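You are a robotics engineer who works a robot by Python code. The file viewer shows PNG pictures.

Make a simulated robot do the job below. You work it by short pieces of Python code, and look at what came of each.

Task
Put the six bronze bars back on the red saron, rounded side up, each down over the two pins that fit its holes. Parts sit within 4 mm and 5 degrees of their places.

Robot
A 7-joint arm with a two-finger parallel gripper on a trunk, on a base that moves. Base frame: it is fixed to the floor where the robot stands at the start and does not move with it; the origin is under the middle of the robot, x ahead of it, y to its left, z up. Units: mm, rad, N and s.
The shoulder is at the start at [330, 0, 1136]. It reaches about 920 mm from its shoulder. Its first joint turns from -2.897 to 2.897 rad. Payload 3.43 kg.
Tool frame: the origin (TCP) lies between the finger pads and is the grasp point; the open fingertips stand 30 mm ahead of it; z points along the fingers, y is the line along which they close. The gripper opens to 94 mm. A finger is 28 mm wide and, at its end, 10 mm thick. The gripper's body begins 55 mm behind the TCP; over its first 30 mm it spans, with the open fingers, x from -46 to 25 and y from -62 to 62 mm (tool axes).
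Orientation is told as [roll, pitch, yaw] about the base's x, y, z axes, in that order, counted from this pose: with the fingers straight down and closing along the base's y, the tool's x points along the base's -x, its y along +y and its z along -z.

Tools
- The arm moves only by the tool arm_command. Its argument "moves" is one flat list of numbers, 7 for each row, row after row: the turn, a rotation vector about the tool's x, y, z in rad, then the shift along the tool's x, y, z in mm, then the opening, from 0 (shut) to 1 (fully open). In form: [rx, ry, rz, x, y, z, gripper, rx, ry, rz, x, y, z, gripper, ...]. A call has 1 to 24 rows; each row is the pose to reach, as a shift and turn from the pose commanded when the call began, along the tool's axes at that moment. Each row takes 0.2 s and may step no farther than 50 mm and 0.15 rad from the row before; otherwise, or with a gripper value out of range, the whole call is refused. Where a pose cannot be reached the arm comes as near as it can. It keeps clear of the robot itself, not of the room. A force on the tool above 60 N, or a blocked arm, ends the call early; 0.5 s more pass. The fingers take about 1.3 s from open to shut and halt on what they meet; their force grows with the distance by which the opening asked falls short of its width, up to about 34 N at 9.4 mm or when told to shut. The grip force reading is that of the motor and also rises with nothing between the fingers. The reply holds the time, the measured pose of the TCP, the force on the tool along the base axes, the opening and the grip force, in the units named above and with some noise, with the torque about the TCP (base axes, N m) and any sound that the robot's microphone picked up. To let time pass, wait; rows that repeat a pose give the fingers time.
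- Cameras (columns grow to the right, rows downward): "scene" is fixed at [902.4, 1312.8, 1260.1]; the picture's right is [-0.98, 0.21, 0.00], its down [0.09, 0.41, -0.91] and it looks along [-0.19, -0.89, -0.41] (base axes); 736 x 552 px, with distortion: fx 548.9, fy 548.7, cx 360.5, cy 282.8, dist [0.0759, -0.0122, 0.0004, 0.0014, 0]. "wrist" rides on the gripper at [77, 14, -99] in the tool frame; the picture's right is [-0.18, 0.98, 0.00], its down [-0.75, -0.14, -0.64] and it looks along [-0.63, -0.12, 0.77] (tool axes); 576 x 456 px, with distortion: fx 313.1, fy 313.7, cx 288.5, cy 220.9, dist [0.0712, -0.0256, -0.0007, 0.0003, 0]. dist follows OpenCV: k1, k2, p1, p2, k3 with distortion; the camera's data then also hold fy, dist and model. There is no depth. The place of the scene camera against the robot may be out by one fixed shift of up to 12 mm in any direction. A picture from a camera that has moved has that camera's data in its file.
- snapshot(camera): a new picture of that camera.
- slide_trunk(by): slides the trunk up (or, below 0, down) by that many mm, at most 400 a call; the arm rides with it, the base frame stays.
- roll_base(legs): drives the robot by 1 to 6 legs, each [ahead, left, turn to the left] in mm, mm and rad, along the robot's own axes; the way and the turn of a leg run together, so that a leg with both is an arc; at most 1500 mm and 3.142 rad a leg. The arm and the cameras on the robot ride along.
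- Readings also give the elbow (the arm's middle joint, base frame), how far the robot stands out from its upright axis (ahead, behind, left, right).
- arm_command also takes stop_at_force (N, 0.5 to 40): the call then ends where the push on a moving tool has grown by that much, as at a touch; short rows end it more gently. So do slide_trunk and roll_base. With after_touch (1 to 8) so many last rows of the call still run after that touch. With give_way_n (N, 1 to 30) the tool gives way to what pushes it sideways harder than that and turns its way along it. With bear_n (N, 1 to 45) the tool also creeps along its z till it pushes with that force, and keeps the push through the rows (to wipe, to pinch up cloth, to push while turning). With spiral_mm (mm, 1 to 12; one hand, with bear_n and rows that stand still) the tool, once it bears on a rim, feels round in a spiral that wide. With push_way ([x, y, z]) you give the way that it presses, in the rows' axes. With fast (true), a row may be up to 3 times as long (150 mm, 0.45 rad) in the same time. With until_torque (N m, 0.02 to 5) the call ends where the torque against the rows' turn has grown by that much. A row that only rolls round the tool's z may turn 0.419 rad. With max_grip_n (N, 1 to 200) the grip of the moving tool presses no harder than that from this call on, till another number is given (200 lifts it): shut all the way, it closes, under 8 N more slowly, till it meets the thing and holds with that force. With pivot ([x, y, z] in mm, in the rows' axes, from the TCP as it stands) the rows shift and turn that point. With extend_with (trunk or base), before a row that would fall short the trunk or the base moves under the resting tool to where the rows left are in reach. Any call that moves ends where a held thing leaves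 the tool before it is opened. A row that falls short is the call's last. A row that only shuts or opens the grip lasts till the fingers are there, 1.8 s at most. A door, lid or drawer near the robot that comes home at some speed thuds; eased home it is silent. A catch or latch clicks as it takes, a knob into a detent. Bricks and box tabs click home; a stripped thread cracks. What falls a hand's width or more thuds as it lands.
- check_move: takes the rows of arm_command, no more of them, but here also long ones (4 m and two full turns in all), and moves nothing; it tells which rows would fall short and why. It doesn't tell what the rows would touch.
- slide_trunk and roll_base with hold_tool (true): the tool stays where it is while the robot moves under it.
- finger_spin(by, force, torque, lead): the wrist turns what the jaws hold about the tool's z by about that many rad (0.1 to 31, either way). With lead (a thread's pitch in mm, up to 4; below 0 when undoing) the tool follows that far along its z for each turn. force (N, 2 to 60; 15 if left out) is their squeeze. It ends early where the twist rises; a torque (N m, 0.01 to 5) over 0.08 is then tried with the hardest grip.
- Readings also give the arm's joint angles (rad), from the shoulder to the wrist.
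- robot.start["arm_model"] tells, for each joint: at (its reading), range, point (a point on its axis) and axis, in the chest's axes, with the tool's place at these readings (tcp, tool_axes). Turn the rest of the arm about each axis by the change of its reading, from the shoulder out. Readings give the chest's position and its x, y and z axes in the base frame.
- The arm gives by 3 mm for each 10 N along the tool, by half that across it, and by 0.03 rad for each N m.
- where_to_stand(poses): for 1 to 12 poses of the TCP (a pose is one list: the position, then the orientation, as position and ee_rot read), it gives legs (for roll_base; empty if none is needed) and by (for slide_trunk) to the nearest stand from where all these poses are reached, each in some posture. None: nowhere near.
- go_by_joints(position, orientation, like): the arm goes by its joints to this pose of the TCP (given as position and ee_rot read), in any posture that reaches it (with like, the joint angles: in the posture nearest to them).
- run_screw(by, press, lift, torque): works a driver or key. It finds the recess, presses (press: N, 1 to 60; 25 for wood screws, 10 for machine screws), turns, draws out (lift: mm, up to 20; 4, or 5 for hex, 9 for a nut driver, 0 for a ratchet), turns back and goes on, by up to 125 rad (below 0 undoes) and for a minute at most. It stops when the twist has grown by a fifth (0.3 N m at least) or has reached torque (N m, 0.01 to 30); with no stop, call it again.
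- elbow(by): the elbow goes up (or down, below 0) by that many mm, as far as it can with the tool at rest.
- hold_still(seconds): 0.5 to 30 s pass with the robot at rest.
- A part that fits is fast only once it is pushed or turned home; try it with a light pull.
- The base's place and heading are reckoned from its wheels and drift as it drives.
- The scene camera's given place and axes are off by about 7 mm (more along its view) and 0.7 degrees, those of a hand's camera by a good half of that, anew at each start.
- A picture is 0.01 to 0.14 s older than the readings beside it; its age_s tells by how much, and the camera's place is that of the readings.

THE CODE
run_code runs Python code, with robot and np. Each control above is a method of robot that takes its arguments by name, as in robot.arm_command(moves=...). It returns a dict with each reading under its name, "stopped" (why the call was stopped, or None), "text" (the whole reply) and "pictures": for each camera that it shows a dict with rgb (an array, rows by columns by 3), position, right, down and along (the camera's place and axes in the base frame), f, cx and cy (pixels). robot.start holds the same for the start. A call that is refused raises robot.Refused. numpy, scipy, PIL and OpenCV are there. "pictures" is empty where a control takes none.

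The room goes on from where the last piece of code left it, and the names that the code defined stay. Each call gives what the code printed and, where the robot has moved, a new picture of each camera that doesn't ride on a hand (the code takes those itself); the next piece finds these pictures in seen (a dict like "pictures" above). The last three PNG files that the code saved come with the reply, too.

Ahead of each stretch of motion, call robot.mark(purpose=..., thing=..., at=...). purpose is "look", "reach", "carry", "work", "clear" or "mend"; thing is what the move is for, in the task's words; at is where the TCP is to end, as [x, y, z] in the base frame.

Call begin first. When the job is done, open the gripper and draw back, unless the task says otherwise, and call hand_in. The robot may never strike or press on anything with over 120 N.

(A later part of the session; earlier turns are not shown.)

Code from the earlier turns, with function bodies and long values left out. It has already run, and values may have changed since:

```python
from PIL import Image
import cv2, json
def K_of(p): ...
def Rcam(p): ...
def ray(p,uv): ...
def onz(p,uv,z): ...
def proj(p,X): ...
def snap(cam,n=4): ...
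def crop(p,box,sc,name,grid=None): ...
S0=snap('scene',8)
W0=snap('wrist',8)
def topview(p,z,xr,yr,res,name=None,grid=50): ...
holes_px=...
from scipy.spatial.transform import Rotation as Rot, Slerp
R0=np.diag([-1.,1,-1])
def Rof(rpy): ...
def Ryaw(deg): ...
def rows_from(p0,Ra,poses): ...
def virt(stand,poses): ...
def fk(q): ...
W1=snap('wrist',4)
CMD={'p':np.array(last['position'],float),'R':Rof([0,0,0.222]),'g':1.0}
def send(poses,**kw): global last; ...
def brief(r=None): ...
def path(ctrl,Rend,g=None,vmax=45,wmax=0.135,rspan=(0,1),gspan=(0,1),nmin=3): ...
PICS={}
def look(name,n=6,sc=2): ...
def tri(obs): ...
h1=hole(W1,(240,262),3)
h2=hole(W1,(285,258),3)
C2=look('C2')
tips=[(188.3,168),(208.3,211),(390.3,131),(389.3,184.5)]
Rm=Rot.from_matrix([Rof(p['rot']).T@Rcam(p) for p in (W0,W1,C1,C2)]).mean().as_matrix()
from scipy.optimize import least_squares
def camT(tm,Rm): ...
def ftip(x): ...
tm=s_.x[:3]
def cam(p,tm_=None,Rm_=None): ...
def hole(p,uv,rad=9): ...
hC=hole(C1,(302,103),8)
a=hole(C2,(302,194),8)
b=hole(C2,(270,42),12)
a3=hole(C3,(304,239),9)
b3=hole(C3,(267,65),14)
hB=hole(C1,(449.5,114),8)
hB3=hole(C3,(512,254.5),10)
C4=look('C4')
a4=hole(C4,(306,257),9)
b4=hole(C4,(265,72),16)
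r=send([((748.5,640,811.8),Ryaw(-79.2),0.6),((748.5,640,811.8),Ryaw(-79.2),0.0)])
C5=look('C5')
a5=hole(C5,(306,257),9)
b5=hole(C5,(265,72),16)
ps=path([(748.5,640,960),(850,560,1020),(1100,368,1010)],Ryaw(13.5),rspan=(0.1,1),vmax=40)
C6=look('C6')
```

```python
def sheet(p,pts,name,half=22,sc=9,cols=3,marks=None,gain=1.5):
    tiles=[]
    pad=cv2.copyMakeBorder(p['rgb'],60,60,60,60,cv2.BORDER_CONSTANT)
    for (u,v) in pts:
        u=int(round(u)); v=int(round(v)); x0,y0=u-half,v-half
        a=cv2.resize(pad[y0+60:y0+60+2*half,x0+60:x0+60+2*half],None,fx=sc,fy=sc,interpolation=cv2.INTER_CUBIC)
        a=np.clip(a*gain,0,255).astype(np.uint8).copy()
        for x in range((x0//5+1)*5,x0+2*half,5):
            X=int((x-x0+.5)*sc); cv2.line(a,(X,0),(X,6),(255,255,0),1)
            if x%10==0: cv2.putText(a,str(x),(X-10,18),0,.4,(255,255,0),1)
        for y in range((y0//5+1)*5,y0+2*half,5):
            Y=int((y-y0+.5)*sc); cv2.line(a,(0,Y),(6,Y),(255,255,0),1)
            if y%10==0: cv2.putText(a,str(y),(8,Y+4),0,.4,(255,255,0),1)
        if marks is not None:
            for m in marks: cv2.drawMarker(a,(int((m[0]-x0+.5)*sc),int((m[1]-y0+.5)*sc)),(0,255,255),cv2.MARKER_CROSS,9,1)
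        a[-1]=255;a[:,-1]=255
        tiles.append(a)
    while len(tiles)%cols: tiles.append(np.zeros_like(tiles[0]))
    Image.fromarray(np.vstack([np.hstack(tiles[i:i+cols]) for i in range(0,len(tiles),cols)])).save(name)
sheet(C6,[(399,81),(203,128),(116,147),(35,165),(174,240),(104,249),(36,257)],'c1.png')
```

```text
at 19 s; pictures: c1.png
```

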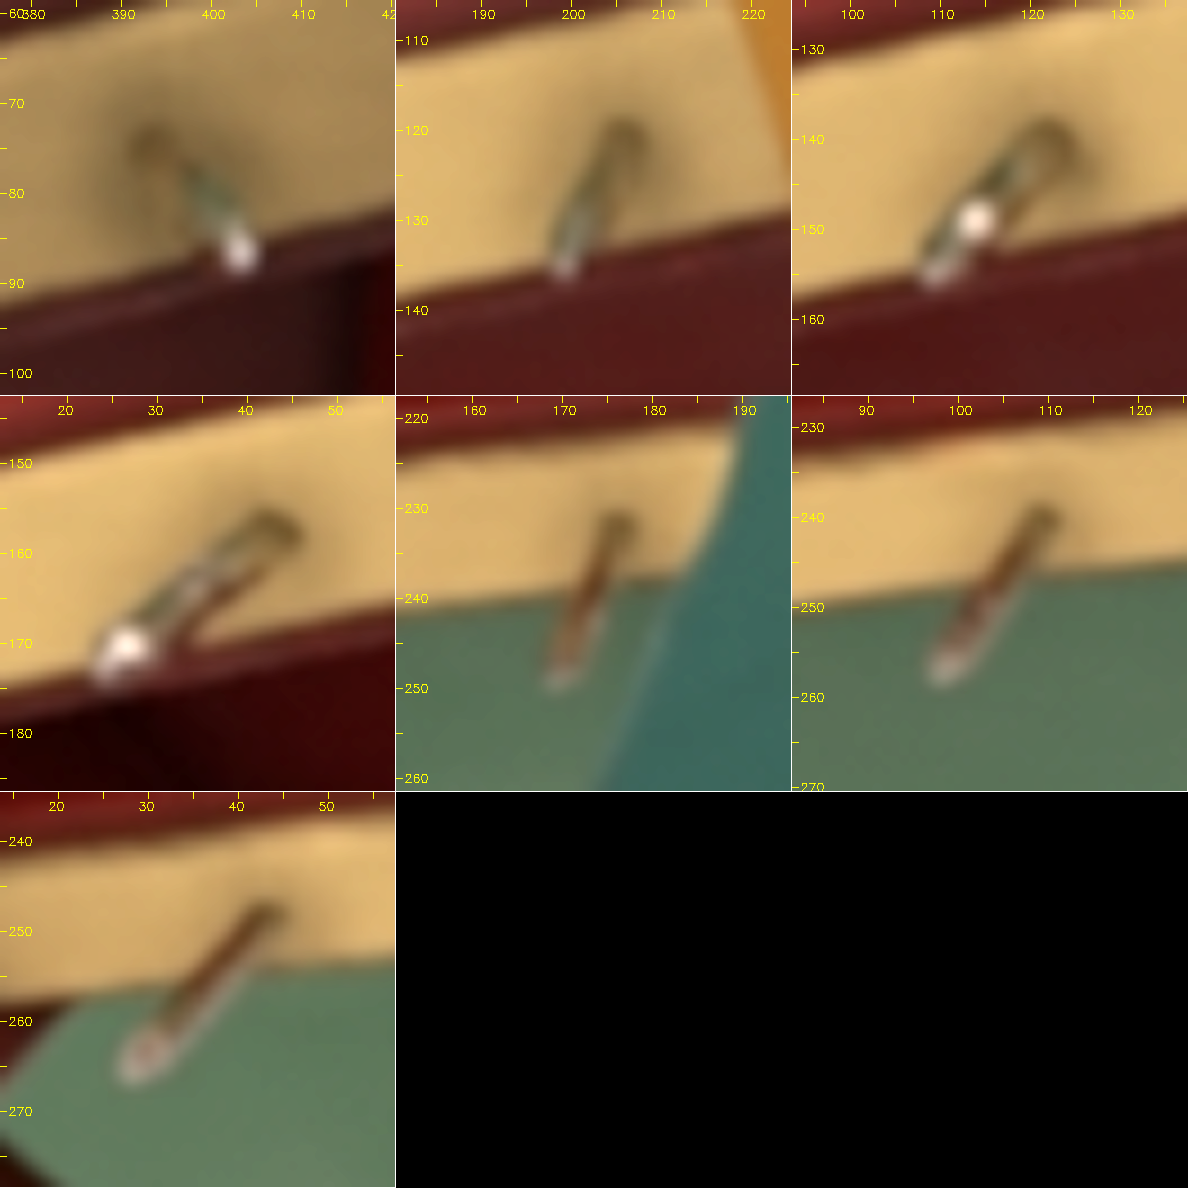

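```python
feet6={('n',1):(393.7,74.8),('n',3):(205.6,121.3),('n',4):(121.8,140.4),('n',5):(42.6,157.9),('f',4):(176.1,232.0),('f',5):(109.1,240.2),('f',6):(43.0,248.3)}
tips6={('n',1):(403.3,86.8),('n',3):(199.3,135.0),('n',4):(109.5,154.8),('n',5):(24.7,172.8),('f',4):(169.6,248.9),('f',5):(98.3,257.4),('f',6):(28.3,265.6)}
for z in (880,895,910):
    P=dict(zip(feet6,onz(cam(C6),list(feet6.values()),z)))
    print(z,{k:v[:2].round(1).tolist() for k,v in P.items()},[np.linalg.norm(P['n',i]-P['f',i]).round(1) for i in (4,5)])
S6=snap('scene',6); crop(S6,(55,165,195,235),8,'c1.png',10)
crop(S0,(55,200,155,295),11,'c2.png',10)
R=Rof(C6['rot']); print(C6['tcp']+R@[2.7+87,22,31.3],C6['tcp']+R@[2.7-87,22,31.3])
```

```text
880 {('n', 1): [1079.0, 439.5], ('n', 3): [1117.3, 307.3], ('n', 4): [1136.5, 241.2], ('n', 5): [1155.5, 175.4], ('f', 4): [1231.0, 264.9], ('f', 5): [1244.8, 198.1], ('f', 6): [1258.7, 131.2]} [np.float64(97.4), np.float64(92.1)]
895 {('n', 1): [1075.1, 434.6], ('n', 3): [1110.9, 311.0], ('n', 4): [1128.8, 249.2], ('n', 5): [1146.6, 187.7], ('f', 4): [1217.2, 271.4], ('f', 5): [1230.1, 208.9], ('f', 6): [1243.1, 146.3]} [np.float64(91.1), np.float64(86.1)]
910 {('n', 1): [1071.2, 429.7], ('n', 3): [1104.5, 314.7], ('n', 4): [1121.2, 257.2], ('n', 5): [1137.7, 200.0], ('f', 4): [1203.3, 277.9], ('f', 5): [1215.4, 219.7], ('f', 6): [1227.5, 161.5]} [np.float64(84.7), np.float64(80.1)]
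[1007.86  370.35  977.55] [1177.2   410.36  977.73]
at 19 s; pictures: c1.png, c2.png
```

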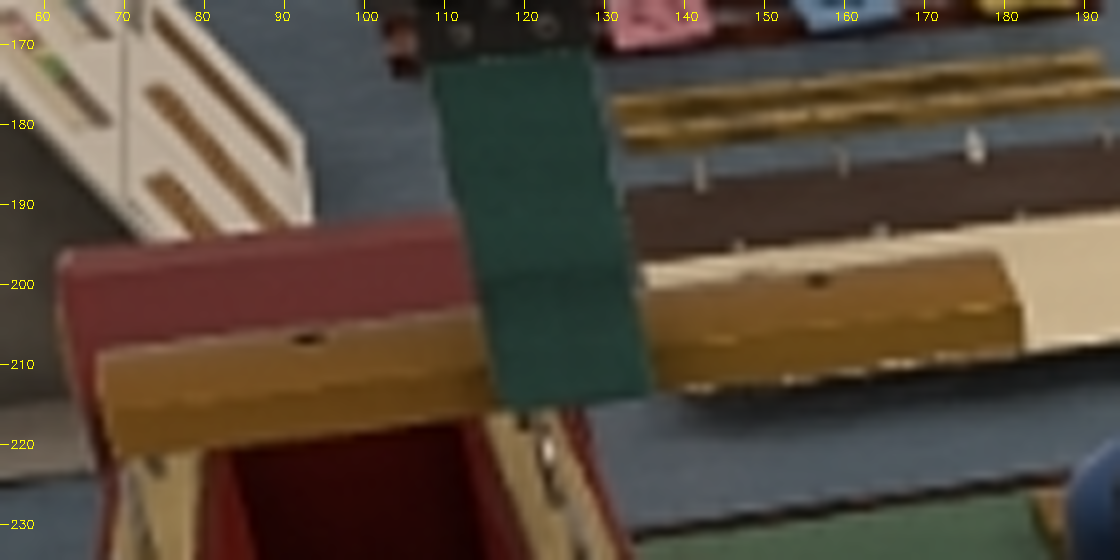

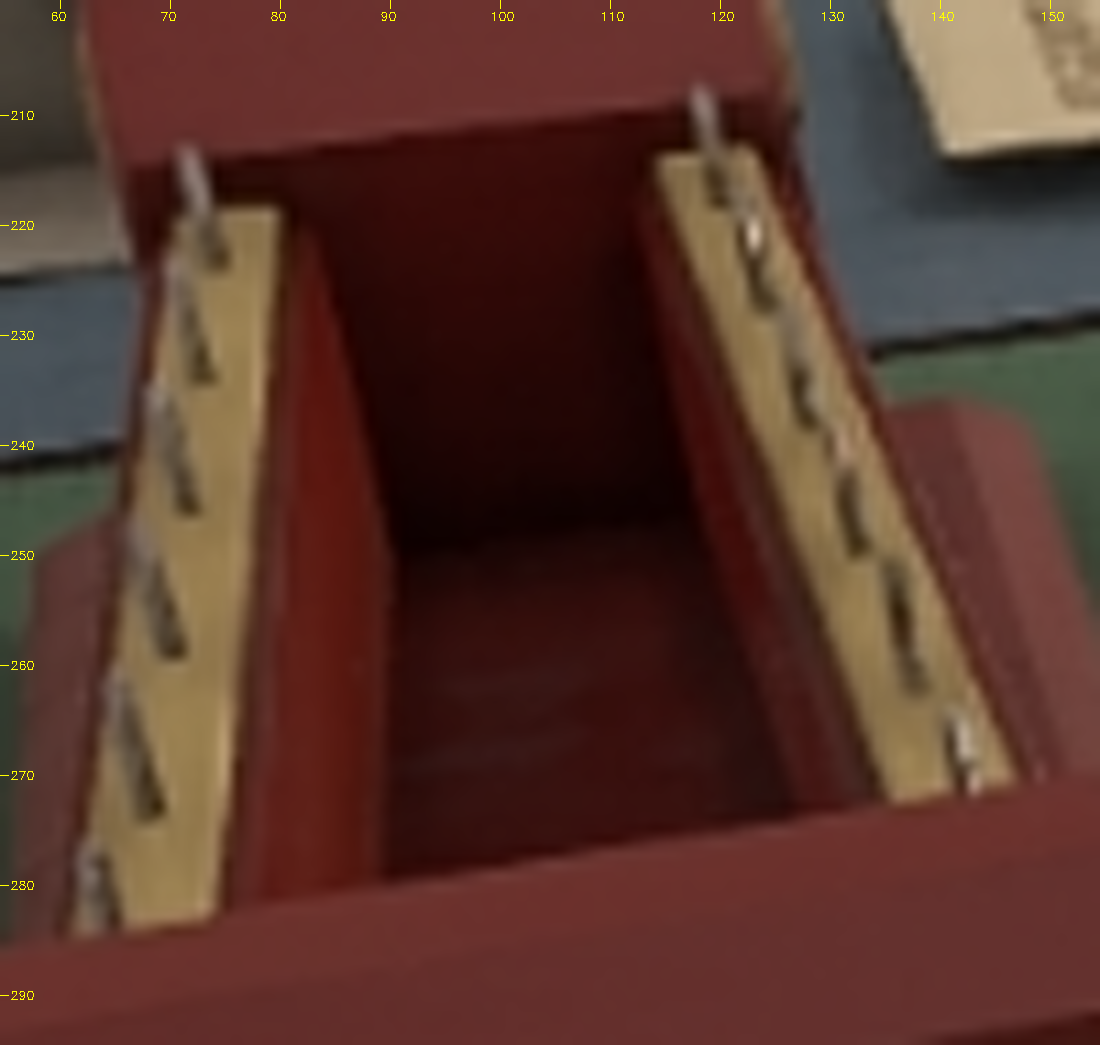

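```python
PICS.update(W1=W1)
OBS=[]  # (pic, point, uv, sigma)
def ob(pic,pt,uv,s=0.4): OBS.append((pic,pt,np.array(uv,float),s))
ob('W1','C0',h1[0],.6);ob('W1','C1',h2[0],.6);ob('W1','A1',hole(W1,(360.3,263.3),4)[0],.6)
ob('C1','C0',hC[0]);ob('C1','B0',hB[0]);ob('C2','C0',a[0]);ob('C2','C1',b[0]);ob('C2','B1',hole(C2,(534,28),14)[0])
ob('C3','C0',a3[0]);ob('C3','C1',b3[0]);ob('C3','B0',hB3[0]);ob('C4','C0',a4[0]);ob('C4','C1',b4[0]);ob('C4','B0',hole(C4,(530,273),11)[0],.7)
for k,v in holes_px.items():
    for i in (0,1): ob('S',k+str(i),v[i],.5)
ob('S','F0',(231.5,220),.7)
for (s_,i),uv in feet6.items(): ob('C6',('foot',s_,i),uv,.6)
for (s_,i),uv in tips6.items(): ob('C6',('tip',s_,i),uv,.7)
for i,uv in zip((6,5,4,3,2),[(74.3,223.3),(73.1,233.9),(71.8,245.7),(70.4,258.8),(68.6,273.4)]): ob('S',('foot','f',i),uv,.5)
for i,uv in zip((6,5,4,3,2),[(120.3,218),(124.2,227.3),(128.2,238),(132.8,249.6),(138,262.2)]): ob('S',('foot','n',i),uv,.5)
ob('S',('tip','f',6),(71.7,213.2),.7);ob('S',('tip','n',6),(118,207.8),.7);ob('S',('tip','f',1),(62.6,276.5),.7);ob('S',('tip','n',1),(141.2,264),.7)
a6=hole(C6,(306,257),9); b6=hole(C6,(265,72),16); print(a6,b6)
ob('C6',('held','C6',0),a6[0]);ob('C6',('held','C6',1),b6[0]);ob('S',('held','C6',0),(93,207),.5);ob('S',('held','C6',1),(156.7,199.4),.5)
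TM_NOM=np.array([77.4,14.,-98.5])
def pose_meas(p):
    R1=Rof(p['rot']); R2=Rcam(p)@Rm_nom.T
    R=Rot.from_matrix([R1,R2]).mean().as_matrix()
    return 0.5*(p['tcp']+p['position']-R2@TM_NOM),R
Rm_nom=Rm.copy()
def fproj(p,o,R,X):
    c=(X-o)@R; x=c[...,0]/c[...,2]; y=c[...,1]/c[...,2]; r2=x*x+y*y; k1,k2,p1,p2,k3=p['dist']; f=1+k1*r2+k2*r2*r2
    return np.stack([(x*f+2*p1*x*y+p2*(r2+2*x*x))*p['f']+p['cx'],(y*f+p1*(r2+2*y*y)+2*p2*x*y)*p['fy']+p['cy']],-1)
def pin(sp,kind,side,i):
    cx,cy,ang,pitch,s0,ds,zf,h,dq=sp; u=np.array([np.cos(ang),np.sin(ang)]); v=np.array([-u[1],u[0]]); k=3.5-i
    xy=np.array([cx,cy])+v*k*pitch+u*(1 if side=='f' else -1)*(s0+ds*k+dq*k*k)/2
    return np.r_[xy,zf+(h if kind=='tip' else 0)]
HELDZ={}
EST={}
def BA(verbose=True):
    par={'scene':np.zeros(6),'mount':np.r_[tm,0,0,0],'tipw':np.array([13.7]),'saron':np.array([1175,285,0.24,68,98,5,884,24,0.]),'ztop':np.array([794.])}
    for pic,pt,uv,s in OBS:
        if pic!='S': par.setdefault(('pic',pic),np.zeros(6))
        if isinstance(pt,str) and pt not in par: par[pt]=onz(S0 if pic=='S' else cam(PICS[pic]),[uv],794)[0]
        elif pt[0]=='held': par.setdefault(pt,np.array([(-48,48)[pt[2]],0,18.5]))
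    for k in par:
        if k in EST: par[k]=EST[k]
    keys=list(par); idx=np.cumsum([0]+[len(par[k]) for k in keys]); PM={k[1]:pose_meas(PICS[k[1]]) for k in keys if k[0]=='pic'}; RS=Rcam(S0)
    def un(x): return {k:x[idx[i]:idx[i+1]] for i,k in enumerate(keys)}
    def poses(P): return {n:(t+P['pic',n][:3],Rot.from_rotvec(P['pic',n][3:]/1000).as_matrix()@R) for n,(t,R) in PM.items()}
    def res(x,det=False):
        P=un(x); T=poses(P); M=Rot.from_rotvec(P['mount'][3:]/1000).as_matrix()@Rm_nom; t_=P['mount'][:3]; out=[]; dd=[]
        cams={n:(W0,t+R@t_,R@M) for n,(t,R) in T.items()}; cams['S']=(S0,S0['position']+P['scene'][:3],Rot.from_rotvec(P['scene'][3:]/1000).as_matrix()@RS)
        for pic,pt,uv,s in OBS:
            X=P[pt] if isinstance(pt,str) else (T[pt[1]][0]+T[pt[1]][1]@P[pt] if pt[0]=='held' else pin(P['saron'],*pt))
            e=fproj(*cams[pic],X)-uv; out.append(e/s); dd.append((pic,pt,e))
        if det: return dd,T,cams,t_,M
        w=P['tipw'][0]; out.append((fproj(W0,t_,M,np.array([(w,-47,30),(-w,-47,30),(w,47,30),(-w,47,30)]))-tips).ravel()/1.0)
        out+=[P['scene'][:3]/15,P['scene'][3:]/15,(t_-TM_NOM)/3,P['mount'][3:]/6,[(P['ztop'][0]-794)/2,P['saron'][8]/0.1]]
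        for k in keys:
            if k[0]=='pic': out+=[P[k][:3]/0.6,P[k][3:]/1.5]
            elif k[0]=='held': out.append([(P[k][2]-HELDZ.get(k[1],18.5))/1.5])
            elif isinstance(k,str) and len(k)==2: out.append([(P[k][2]-P['ztop'][0])/1.0])
        return np.concatenate(out)
    s=least_squares(res,np.concatenate([par[k] for k in keys]),loss='soft_l1',f_scale=2,x_scale='jac'); P=un(s.x); EST.update(P)
    sd=un(np.sqrt(np.diag(np.linalg.inv(s.jac.T@s.jac))))
    dd,T,cams,t_,M=res(s.x,True); G.update(T=T,cams=cams,tm=t_,Rm=M,dd=dd,sd=sd)
    if verbose:
        print('cost',round(2*s.cost,1),'dof',len(s.fun)-len(s.x))
        for k in ('scene','mount','saron','ztop'): print(k,P[k],'+-',sd[k])
        print('saron angle',np.degrees(P['saron'][2]).round(2),'spacings',[round(np.linalg.norm(pin(P['saron'],'foot','n',i)-pin(P['saron'],'foot','f',i)),1) for i in range(1,7)])
        for b_ in 'ABCDEF':
            if b_+'0' in P and b_+'1' in P:
                d=P[b_+'0']-P[b_+'1']; print(b_,(P[b_+'0']+P[b_+'1'])/2,np.linalg.norm(d).round(1),np.degrees(np.arctan2(d[1],d[0])).round(1))
        print('big',[(a_,b_,e.round(1).tolist()) for a_,b_,e in dd if np.abs(e).max()>1.0])
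G={}
BA(); print(EST['F0'],EST['held','C6',0],EST['held','C6',1]); print({k[1]:v for k,v in EST.items() if k[0]=='pic'})
```

```text
(array([305.66, 256.09]), array([ 8.1, 12.2])) (array([264.58,  72.65]), array([19.7, 21.7]))
cost 22.6 dof 87
scene [-10.58  11.6    4.81  14.11  -8.82   5.88] +- [3.47 2.04 2.92 2.67 3.11 3.31]
mount [  80.85   14.75 -101.76    2.57   -1.23    7.75] +- [0.56 0.46 0.63 2.19 2.25 2.69]
saron [1171.62  287.38    0.24   67.74   98.79    5.05  884.26   22.57    0.01] +- [1.01 0.87 0.   0.33 0.46 0.2  1.09 0.37 0.08]
ztop [791.85] +- [1.12]
saron angle 13.51 spacings [np.float64(111.4), np.float64(106.4), np.float64(101.3), np.float64(96.3), np.float64(91.2), np.float64(86.2)]
A [803.91 832.17 791.88] 101.9 -5.5
B [878.03 635.14 790.84] 111.7 -83.0
C [748.58 641.35 792.5 ] 96.9 -79.5
D [948.56 313.4  791.85] 107.1 -75.3
E [822.61 315.73 791.85] 91.4 -73.6
big []
[ 950.16 -104.92  791.85] [-46.38  -0.24  19.56] [50.55  0.08 18.66]
{'W1': array([-0.04, -0.26, -0.06, -0.47,  0.21, -0.7 ]), 'C1': array([ 0.23,  0.2 , -0.08,  0.22, -0.17,  0.18]), 'C2': array([-0.18, -0.08,  0.14, -0.05,  0.08,  0.17]), 'C3': array([-0.12, -0.11,  0.2 , -0.13, -0.13, -0.26]), 'C4': array([ 0.33,  0.22,  0.01,  0.  , -0.25,  0.06]), 'C6': array([-0.19,  0.01, -0.04, -0.08, -0.29,  0.04])}
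at 19 s; pictures: none, as the robot has not moved
```

```python
def place_pose(slot,h0,h1):
    sp=EST['saron']; n_,f_=pin(sp,'tip','n',slot),pin(sp,'tip','f',slot)
    d=R0@(np.array(h0)-h1); yaw=np.degrees(sp[2]-np.arctan2(d[1],d[0]))
    c=(n_+f_)/2-Ryaw(yaw)@((np.array(h0)+h1)/2)
    return c[:2],yaw
xy,yaw=place_pose(4,EST['held','C6',0],EST['held','C6',1]); print(xy,yaw)
robot.mark(purpose='carry',thing='bronze bar',at=[float(xy[0]),float(xy[1]),916])
send(path([(*xy,995),(*xy,948)],Ryaw(yaw),vmax=35)); brief(); C7=look('C7')
S7=snap('scene',6); crop(S7,(40,195,180,285),8,'c1.png',10)
def predicted(p):
    t,R=pose_meas(p); o=t+R@G['tm']; C=R@G['Rm']
    return {(k,s,i):fproj(W0,o,C,pin(EST['saron'],k,s,i)) for k in('foot','tip') for s in 'nf' for i in range(1,7)}
pr=predicted(C7); vis=[(s,i) for s in 'nf' for i in range(1,7) if i!=4 and 5<pr['foot',s,i][0]<570]
print({k:v.round(1).tolist() for k,v in pr.items() if k[1:] in vis})
sheet(C7,[(pr['foot',s,i]+pr['tip',s,i])/2 for s,i in vis],'c2.png',half=28,sc=8)
```

```text
[1181.54  255.02] 13.700023329160869
t 20.4 pos [1181.9, 256.6, 946.8] rot [0.003, 0.001, 0.241] err [0.36, 1.58, -1.2] [0.0027, 0.0017, 0.0019] F [-0.3, 0.5, -7.7] T [0.0, -0.04, -0.02] open 42.9 34.7 q [-0.449, 1.339, 1.436, 1.161, -1.304, -1.602, -0.712] elb [901.3, 430.4, 1156.3] chest [595.9, 236.4, 1233.9]
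{('foot', 'n', 3): [419.0, 2.7], ('foot', 'n', 5): [132.3, 78.4], ('foot', 'n', 6): [9.9, 107.2], ('foot', 'f', 2): [522.0, 180.6], ('foot', 'f', 3): [405.0, 195.0], ('foot', 'f', 5): [201.2, 219.6], ('foot', 'f', 6): [105.8, 230.8], ('tip', 'n', 3): [437.9, 10.2], ('tip', 'n', 5): [112.9, 94.0], ('tip', 'n', 6): [-23.2, 125.3], ('tip', 'f', 2): [545.7, 202.9], ('tip', 'f', 3): [416.1, 217.4], ('tip', 'f', 5): [193.5, 242.6], ('tip', 'f', 6): [89.7, 254.5]}
at 20 s; pictures: scene, w_C7.png, c1.png, c2.png
```

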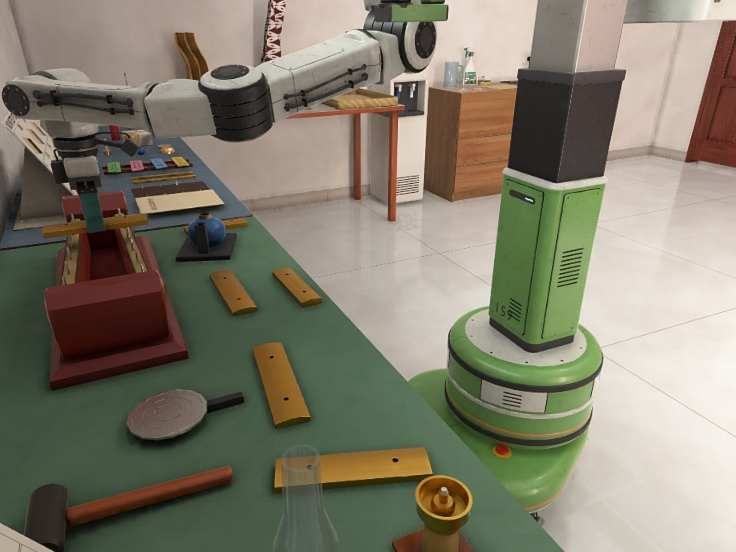

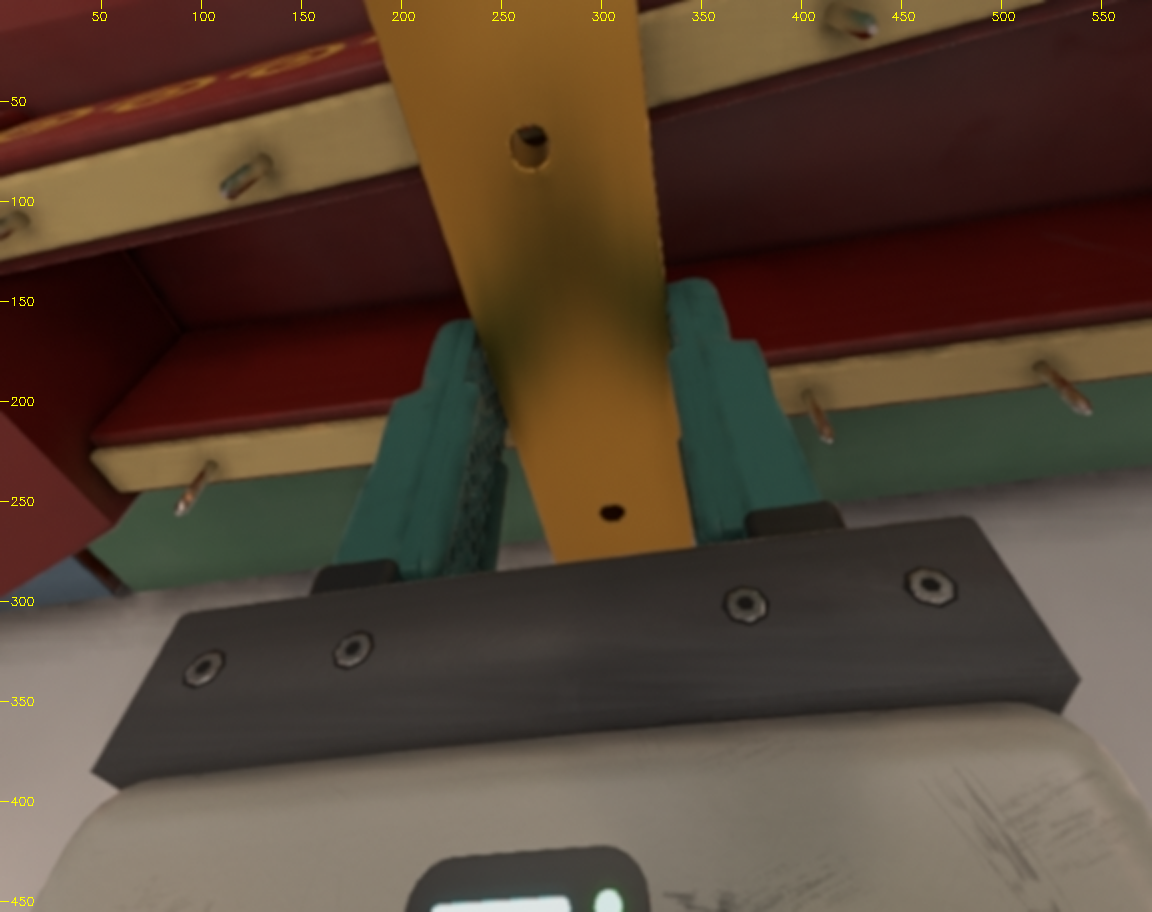

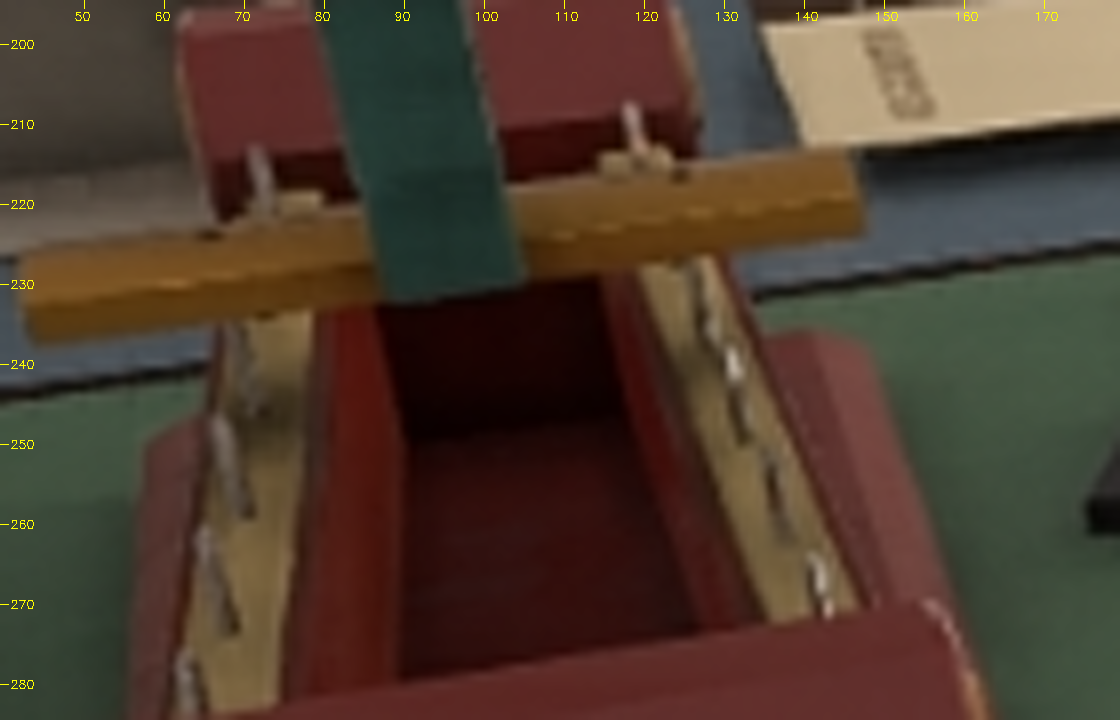

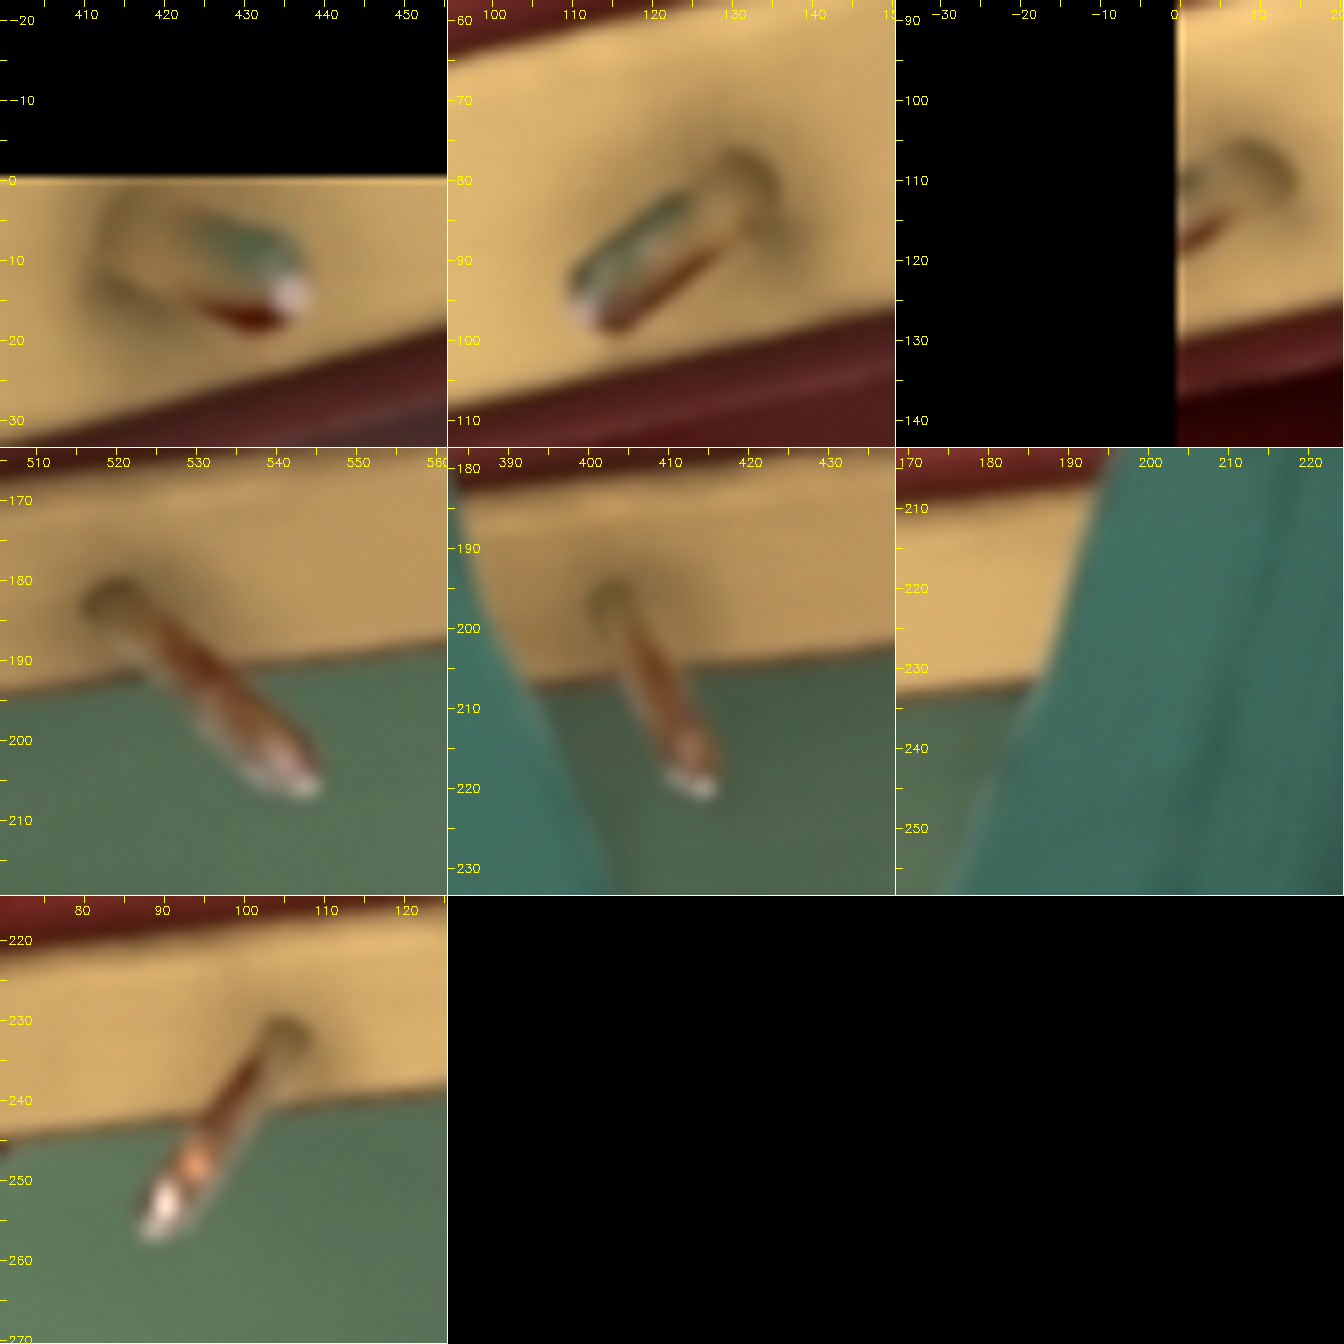

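```python
OBS[:]=[o for o in OBS if not (o[1][0]=='tip')]
for (s_,i),uv in {('n',1):(402.6,85.8),('n',3):(199.8,133.8),('n',4):(110.6,153.6),('n',5):(26.5,171.3),('f',4):(170.1,247.8),('f',5):(99.2,256.2),('f',6):(29.7,264.2)}.items(): ob('C6',('tip',s_,i),uv,.6)
ob('S',('tip','f',6),(71.8,213.9),.7);ob('S',('tip','n',6),(118.1,208.5),.7);ob('S',('tip','f',1),(62.7,277.3),.7);ob('S',('tip','n',1),(141.4,264.8),.7)
for (s_,i),(f_,t_) in {('n',3):((418.5,7.3),(432.3,12.8)),('n',5):((130.3,81.6),(114.9,93.8)),('n',6):((8.7,110.3),None),('f',2):((520,183.2),(540.6,203)),('f',3):((403.3,197.2),(412.9,217.7)),('f',6):((104.7,232.7),(90.4,253.8))}.items():
    ob('C7',('foot',s_,i),f_,.6)
    if t_: ob('C7',('tip',s_,i),t_,.6)
a7=hole(C7,(306,257),9); print(a7)
ob('C7',('held','C7',0),a7[0]);ob('C7',('held','C7',1),b5[0]);ob('S',('held','C7',0),(65.6,223.8),.5);ob('S',('held','C7',1),(124.7,216.4),.5)
BA()
def misfit(name,slot,h0,h1,T=None):
    t,R=T or G['T'][name]; sp=EST['saron']
    H=[t+R@(np.array(h)+[0,0,12.5]) for h in (h0,h1)]; Pn=[pin(sp,'tip','f',slot),pin(sp,'tip','n',slot)]
    e=[Pn[i]-H[i] for i in (0,1)]; d=H[0]-H[1]; dy=np.degrees(sp[2]-np.arctan2(d[1],d[0]))
    print('pin-hole far',e[0],'near',e[1],'dyaw',round(dy,2),'tcp',t); return (e[0]+e[1])/2,dy
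print(EST['held','C7',0],EST['held','C7',1],EST['pic','C7'],EST['pic','C6'])
e,dy=misfit('C7',4,EST['held','C7',0],EST['held','C7',1])
sheet(C7,[(265,72)],'c1.png',cols=1,sc=14,gain=2)
```

```text
(array([305.68, 256.05]), array([ 8. , 12.1]))
cost 55.1 dof 113
scene [-11.16  12.65   4.39  13.06  -8.59   6.88] +- [3.13 1.88 2.71 2.58 2.94 2.7 ]
mount [  81.02   14.64 -102.18    2.6    -0.75    6.42] +- [0.51 0.41 0.6  1.61 1.91 2.38]
saron [1172.43  286.93    0.24   67.93   99.24    5.1   884.57   20.23   -0.01] +- [0.66 0.54 0.   0.22 0.35 0.12 0.79 0.25 0.06]
ztop [792.02] +- [1.07]
saron angle 13.56 spacings [np.float64(111.9), np.float64(106.9), np.float64(101.8), np.float64(96.7), np.float64(91.6), np.float64(86.4)]
A [803.72 832.65 792.02] 101.9 -5.4
B [878.07 635.51 791.06] 111.7 -83.0
C [748.52 641.54 792.7 ] 96.9 -79.5
D [948.96 313.02 792.02] 107.4 -75.2
E [822.87 315.16 792.02] 91.7 -73.6
big [('C7', ('foot', 'n', 3), [-1.7, -0.9]), ('C7', ('tip', 'n', 5), [-1.0, 1.4])]
[-46.75  -0.23  19.71] [50.54 -0.16 18.82] [-0.42  0.19 -0.14  0.43  0.47  0.45] [ 0.2  -0.21  0.14 -0.51 -0.57 -0.17]
pin-hole far [  1.01  -2.94 -10.51] near [  1.51  -2.48 -11.63] dyaw -0.19 tcp [1181.02  257.18  947.62]
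at 20 s; pictures: c1.png
```

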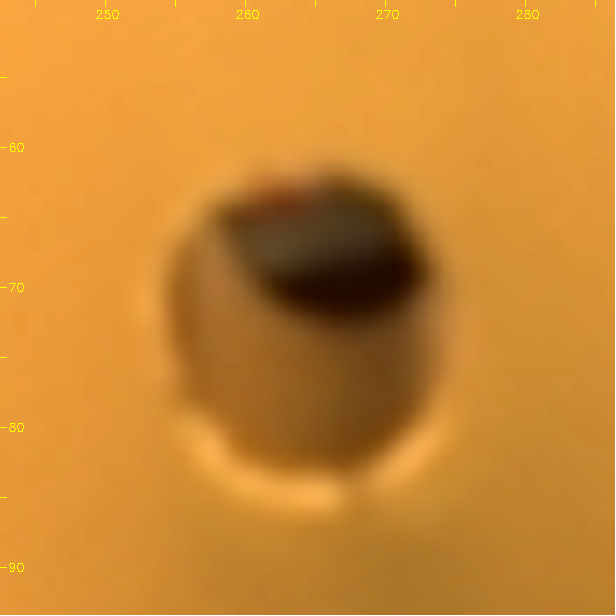

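```python
def cyaw(): return np.degrees(Rot.from_matrix(CMD['R']@R0).as_euler('xyz')[2])
tgt=CMD['p']+[e[0],e[1],-6.5]
send(path([tgt],Ryaw(cyaw()+dy),nmin=2)); brief(); C8=look('C8')
pr=predicted(C8); vis=[('n',3),('n',5),('f',2),('f',3),('f',6)]
print({k:v.round(1).tolist() for k,v in pr.items() if k[1:] in vis+[('n',4)]})
sheet(C8,[(pr['foot',s,i]+pr['tip',s,i])/2 for s,i in vis]+[(265,72)],'c2.png',half=28,sc=8,marks=list(pr.values()))
misfit('C8',4,EST['held','C7',0],EST['held','C7',1],T=pose_meas(C8));
```

```text
t 21.5 pos [1182.2, 253.2, 942.1] rot [0.002, 0.001, 0.241] err [-0.6, 0.89, 0.6] [0.0017, 0.0014, 0.0052] F [0.2, 0.2, -7.7] T [0.01, -0.02, 0.01] open 42.9 33.5 q [-0.442, 1.33, 1.438, 1.155, -1.297, -1.595, -0.714] elb [898.0, 431.4, 1151.8] chest [595.9, 236.4, 1233.9]
{('foot', 'n', 3): [430.4, 6.3], ('foot', 'n', 4): [272.2, 49.5], ('foot', 'n', 5): [134.9, 83.4], ('foot', 'f', 2): [532.2, 187.3], ('foot', 'f', 3): [412.1, 201.5], ('foot', 'f', 6): [107.0, 236.8], ('tip', 'n', 3): [449.0, 13.6], ('tip', 'n', 4): [270.2, 61.5], ('tip', 'n', 5): [117.6, 98.1], ('tip', 'f', 2): [554.5, 208.1], ('tip', 'f', 3): [422.8, 222.3], ('tip', 'f', 6): [92.5, 258.6]}
pin-hole far [ 0.33  0.82 -5.45] near [ 0.84  1.28 -6.52] dyaw -0.19 tcp [1181.66  253.48  942.54]
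at 22 s; pictures: scene, w_C8.png, c2.png
```

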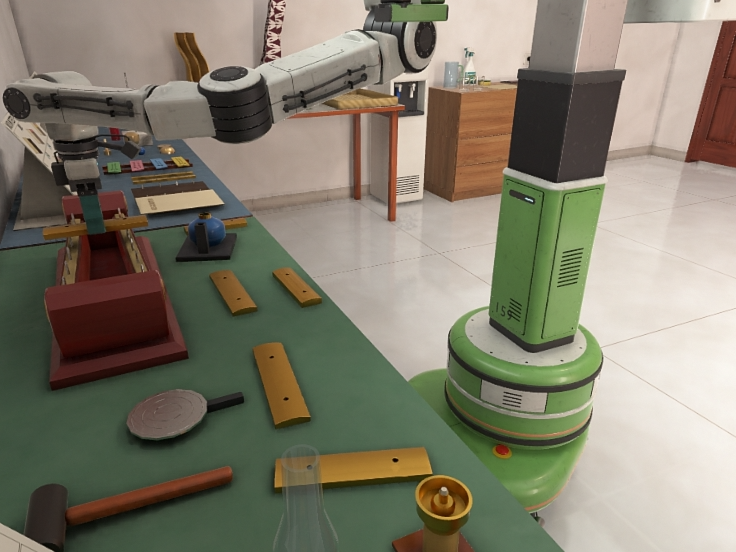

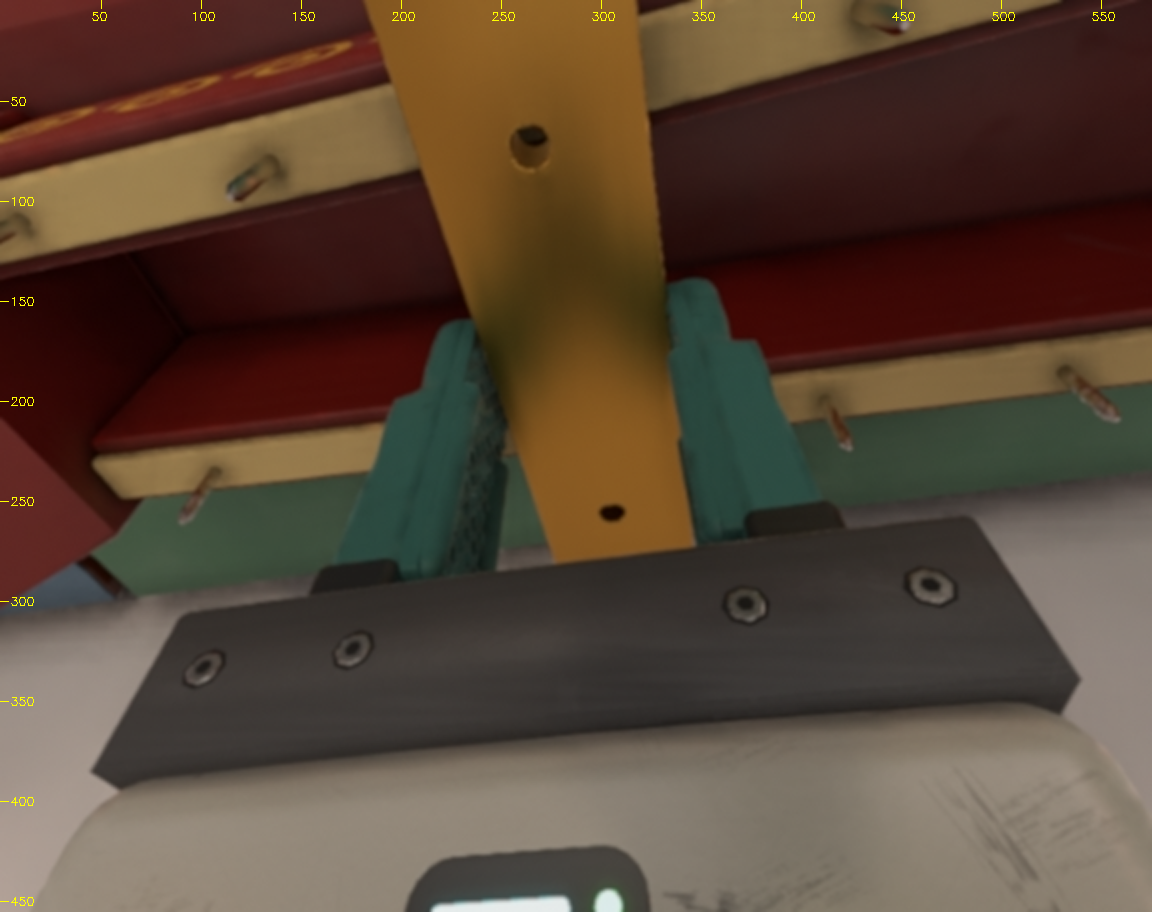

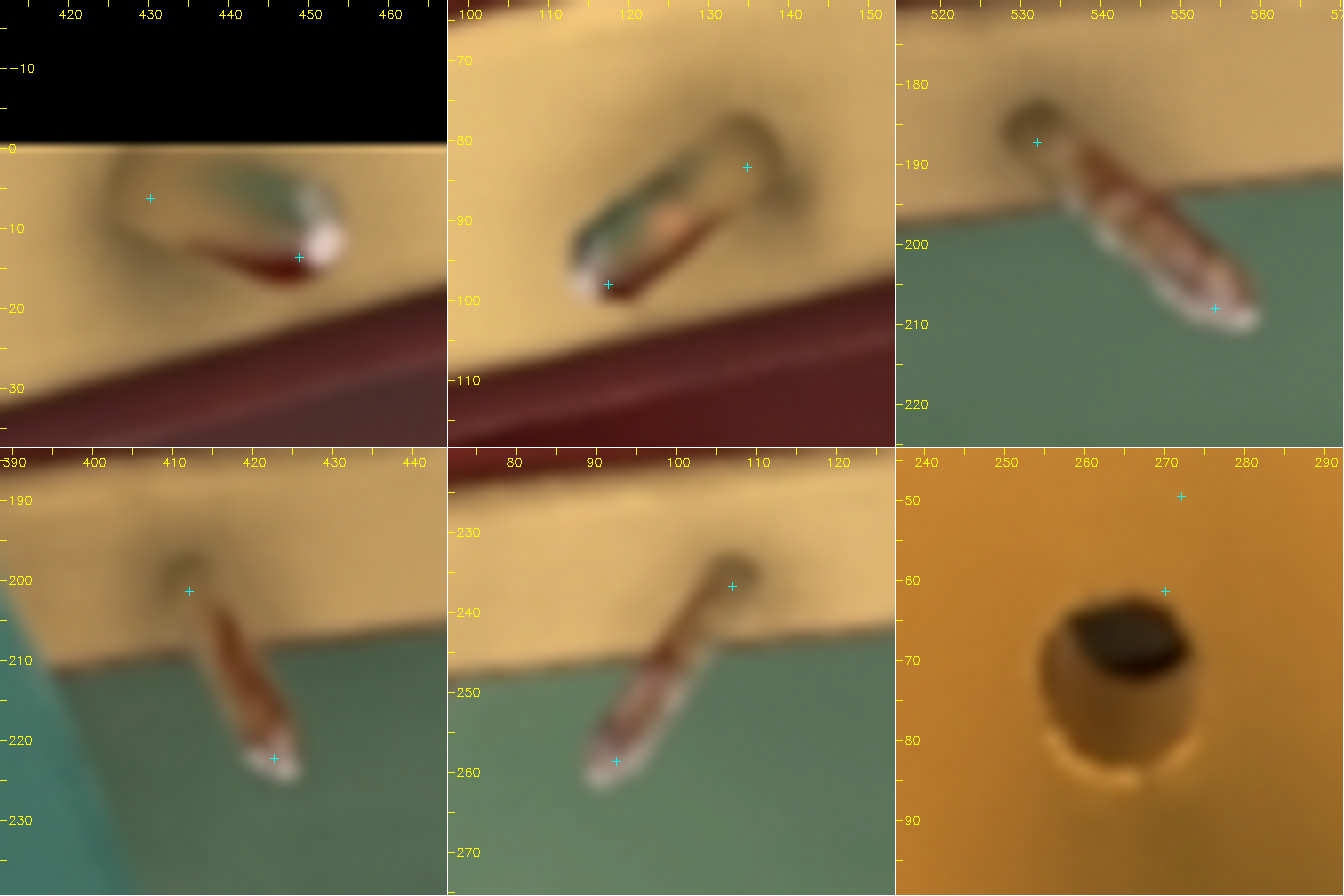

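```python
for (s_,i),(f_,t_) in {('n',3):((431.2,4.6),(447.3,9.8)),('n',5):((134.0,82.2),(118.5,94.9)),('f',2):((532.0,186.0),(554.0,206.7)),('f',3):((412.0,200.2),(422.3,221.2)),('f',6):((106.9,235.8),(92.3,257.6))}.items():
    ob('C8',('foot',s_,i),f_,.6); ob('C8',('tip',s_,i),t_,.6)
BA(); e,dy=misfit('C8',4,EST['held','C7',0],EST['held','C7',1]); print(CMD['p'],cyaw())
```

```text
cost 75.6 dof 133
scene [-10.61  12.62   4.28  13.09  -8.44   6.21] +- [3.06 1.84 2.7  2.59 2.93 2.58]
mount [  80.82   14.65 -102.2     2.43    0.25    6.93] +- [0.49 0.39 0.59 1.36 1.76 2.3 ]
saron [1172.18  286.87    0.24   67.89   99.31    5.11  884.47   19.99   -0.01] +- [0.58 0.45 0.   0.2  0.33 0.11 0.74 0.21 0.06]
ztop [791.8] +- [1.06]
saron angle 13.52 spacings [np.float64(112.0), np.float64(106.9), np.float64(101.9), np.float64(96.7), np.float64(91.6), np.float64(86.4)]
A [803.83 832.54 791.78] 102.0 -5.4
B [878.11 635.39 790.87] 111.7 -83.0
C [748.49 641.46 792.47] 96.9 -79.5
D [948.76 312.83 791.8 ] 107.4 -75.3
E [822.66 315.02 791.8 ] 91.7 -73.6
big [('C7', ('foot', 'n', 3), [-1.6, -1.0]), ('C7', ('tip', 'n', 5), [-0.8, 1.1]), ('C8', ('foot', 'n', 3), [-1.1, -0.5]), ('C8', ('tip', 'n', 3), [1.1, 1.1]), ('C8', ('tip', 'n', 5), [-1.1, 0.9])]
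pin-hole far [-0.27  0.68 -6.1 ] near [ 0.1   1.11 -7.27] dyaw -0.2 tcp [1182.06  253.58  942.9 ]
[1182.8   252.31  941.5 ] 13.509365871625034
at 22 s; pictures: none, as the robot has not moved
```

```python
def lower(dxy,dy,zend=908,step=4,force=6):
    xy=CMD['p'][:2]+dxy; R=Rot.from_euler('z',np.radians(dy)).as_matrix()@CMD['R']; z0=CMD['p'][2]
    ps=[((*xy,z),R,0.0) for z in np.r_[np.arange(z0-1.5,zend,-step),zend]]
    r=send(ps,stop_at_force=force)
    if r['stopped']: CMD.update(p=np.r_[xy,r['position'][2]],R=R)
    brief(); return r
r=lower(e[:2]*0.9,dy); print(r['text']); C9=look('C9')
S=snap('scene',6); crop(S,(40,195,180,285),8,'c1.png',10)
```

```text
STOPPED stopped in row 9: the force on the tool changed by as much as was asked; the commanded pose now lies on the row's line, as far along as the tool got
t 23.8 pos [1183.5, 255.0, 917.0] rot [0.001, 0.002, 0.231] err [0.77, 1.89, 0.0] [0.0005, 0.0022, -0.0013] F [0.0, -0.1, -6.7] T [0.0, -0.05, -0.02] open 42.9 34.0 q [-0.436, 1.292, 1.447, 1.131, -1.265, -1.564, -0.689] elb [897.7, 423.7, 1139.1] chest [595.9, 236.4, 1233.9]
time_s: 23.8
position: [1183.5, 255.0, 917.0]
ee_rot: [0.001, 0.002, 0.231]
wrist_force: [0.0, -0.1, -6.7]
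wrist_torque: [0.0, -0.05, -0.02]
opening: 42.9
gripper_force: 34.0
joint angles: [-0.436, 1.292, 1.447, 1.131, -1.265, -1.564, -0.689]
elbow: [897.7, 423.7, 1139.1]
joints allow a turn about the tool's z of: [3.665, -2.443]
trunk travel left (down, up): [-430.0, 180.0]
robot x, y, heading: [272.1, 161.4, 0.223]
stands out: [994.0, 449.0, 325.0, 346.0]
chest position: [595.9, 236.4, 1233.9]
chest axes: [[0.9756, 0.2198, -0.0005], [-0.2198, 0.9756, 0.0], [0.0004, 0.0001, 1.0]]
stopped in row 9: the force on the tool changed by as much as was asked; the commanded pose now lies on the row's line, as far along as the tool got
at 24 s; pictures: scene, w_C9.png, c1.png
```

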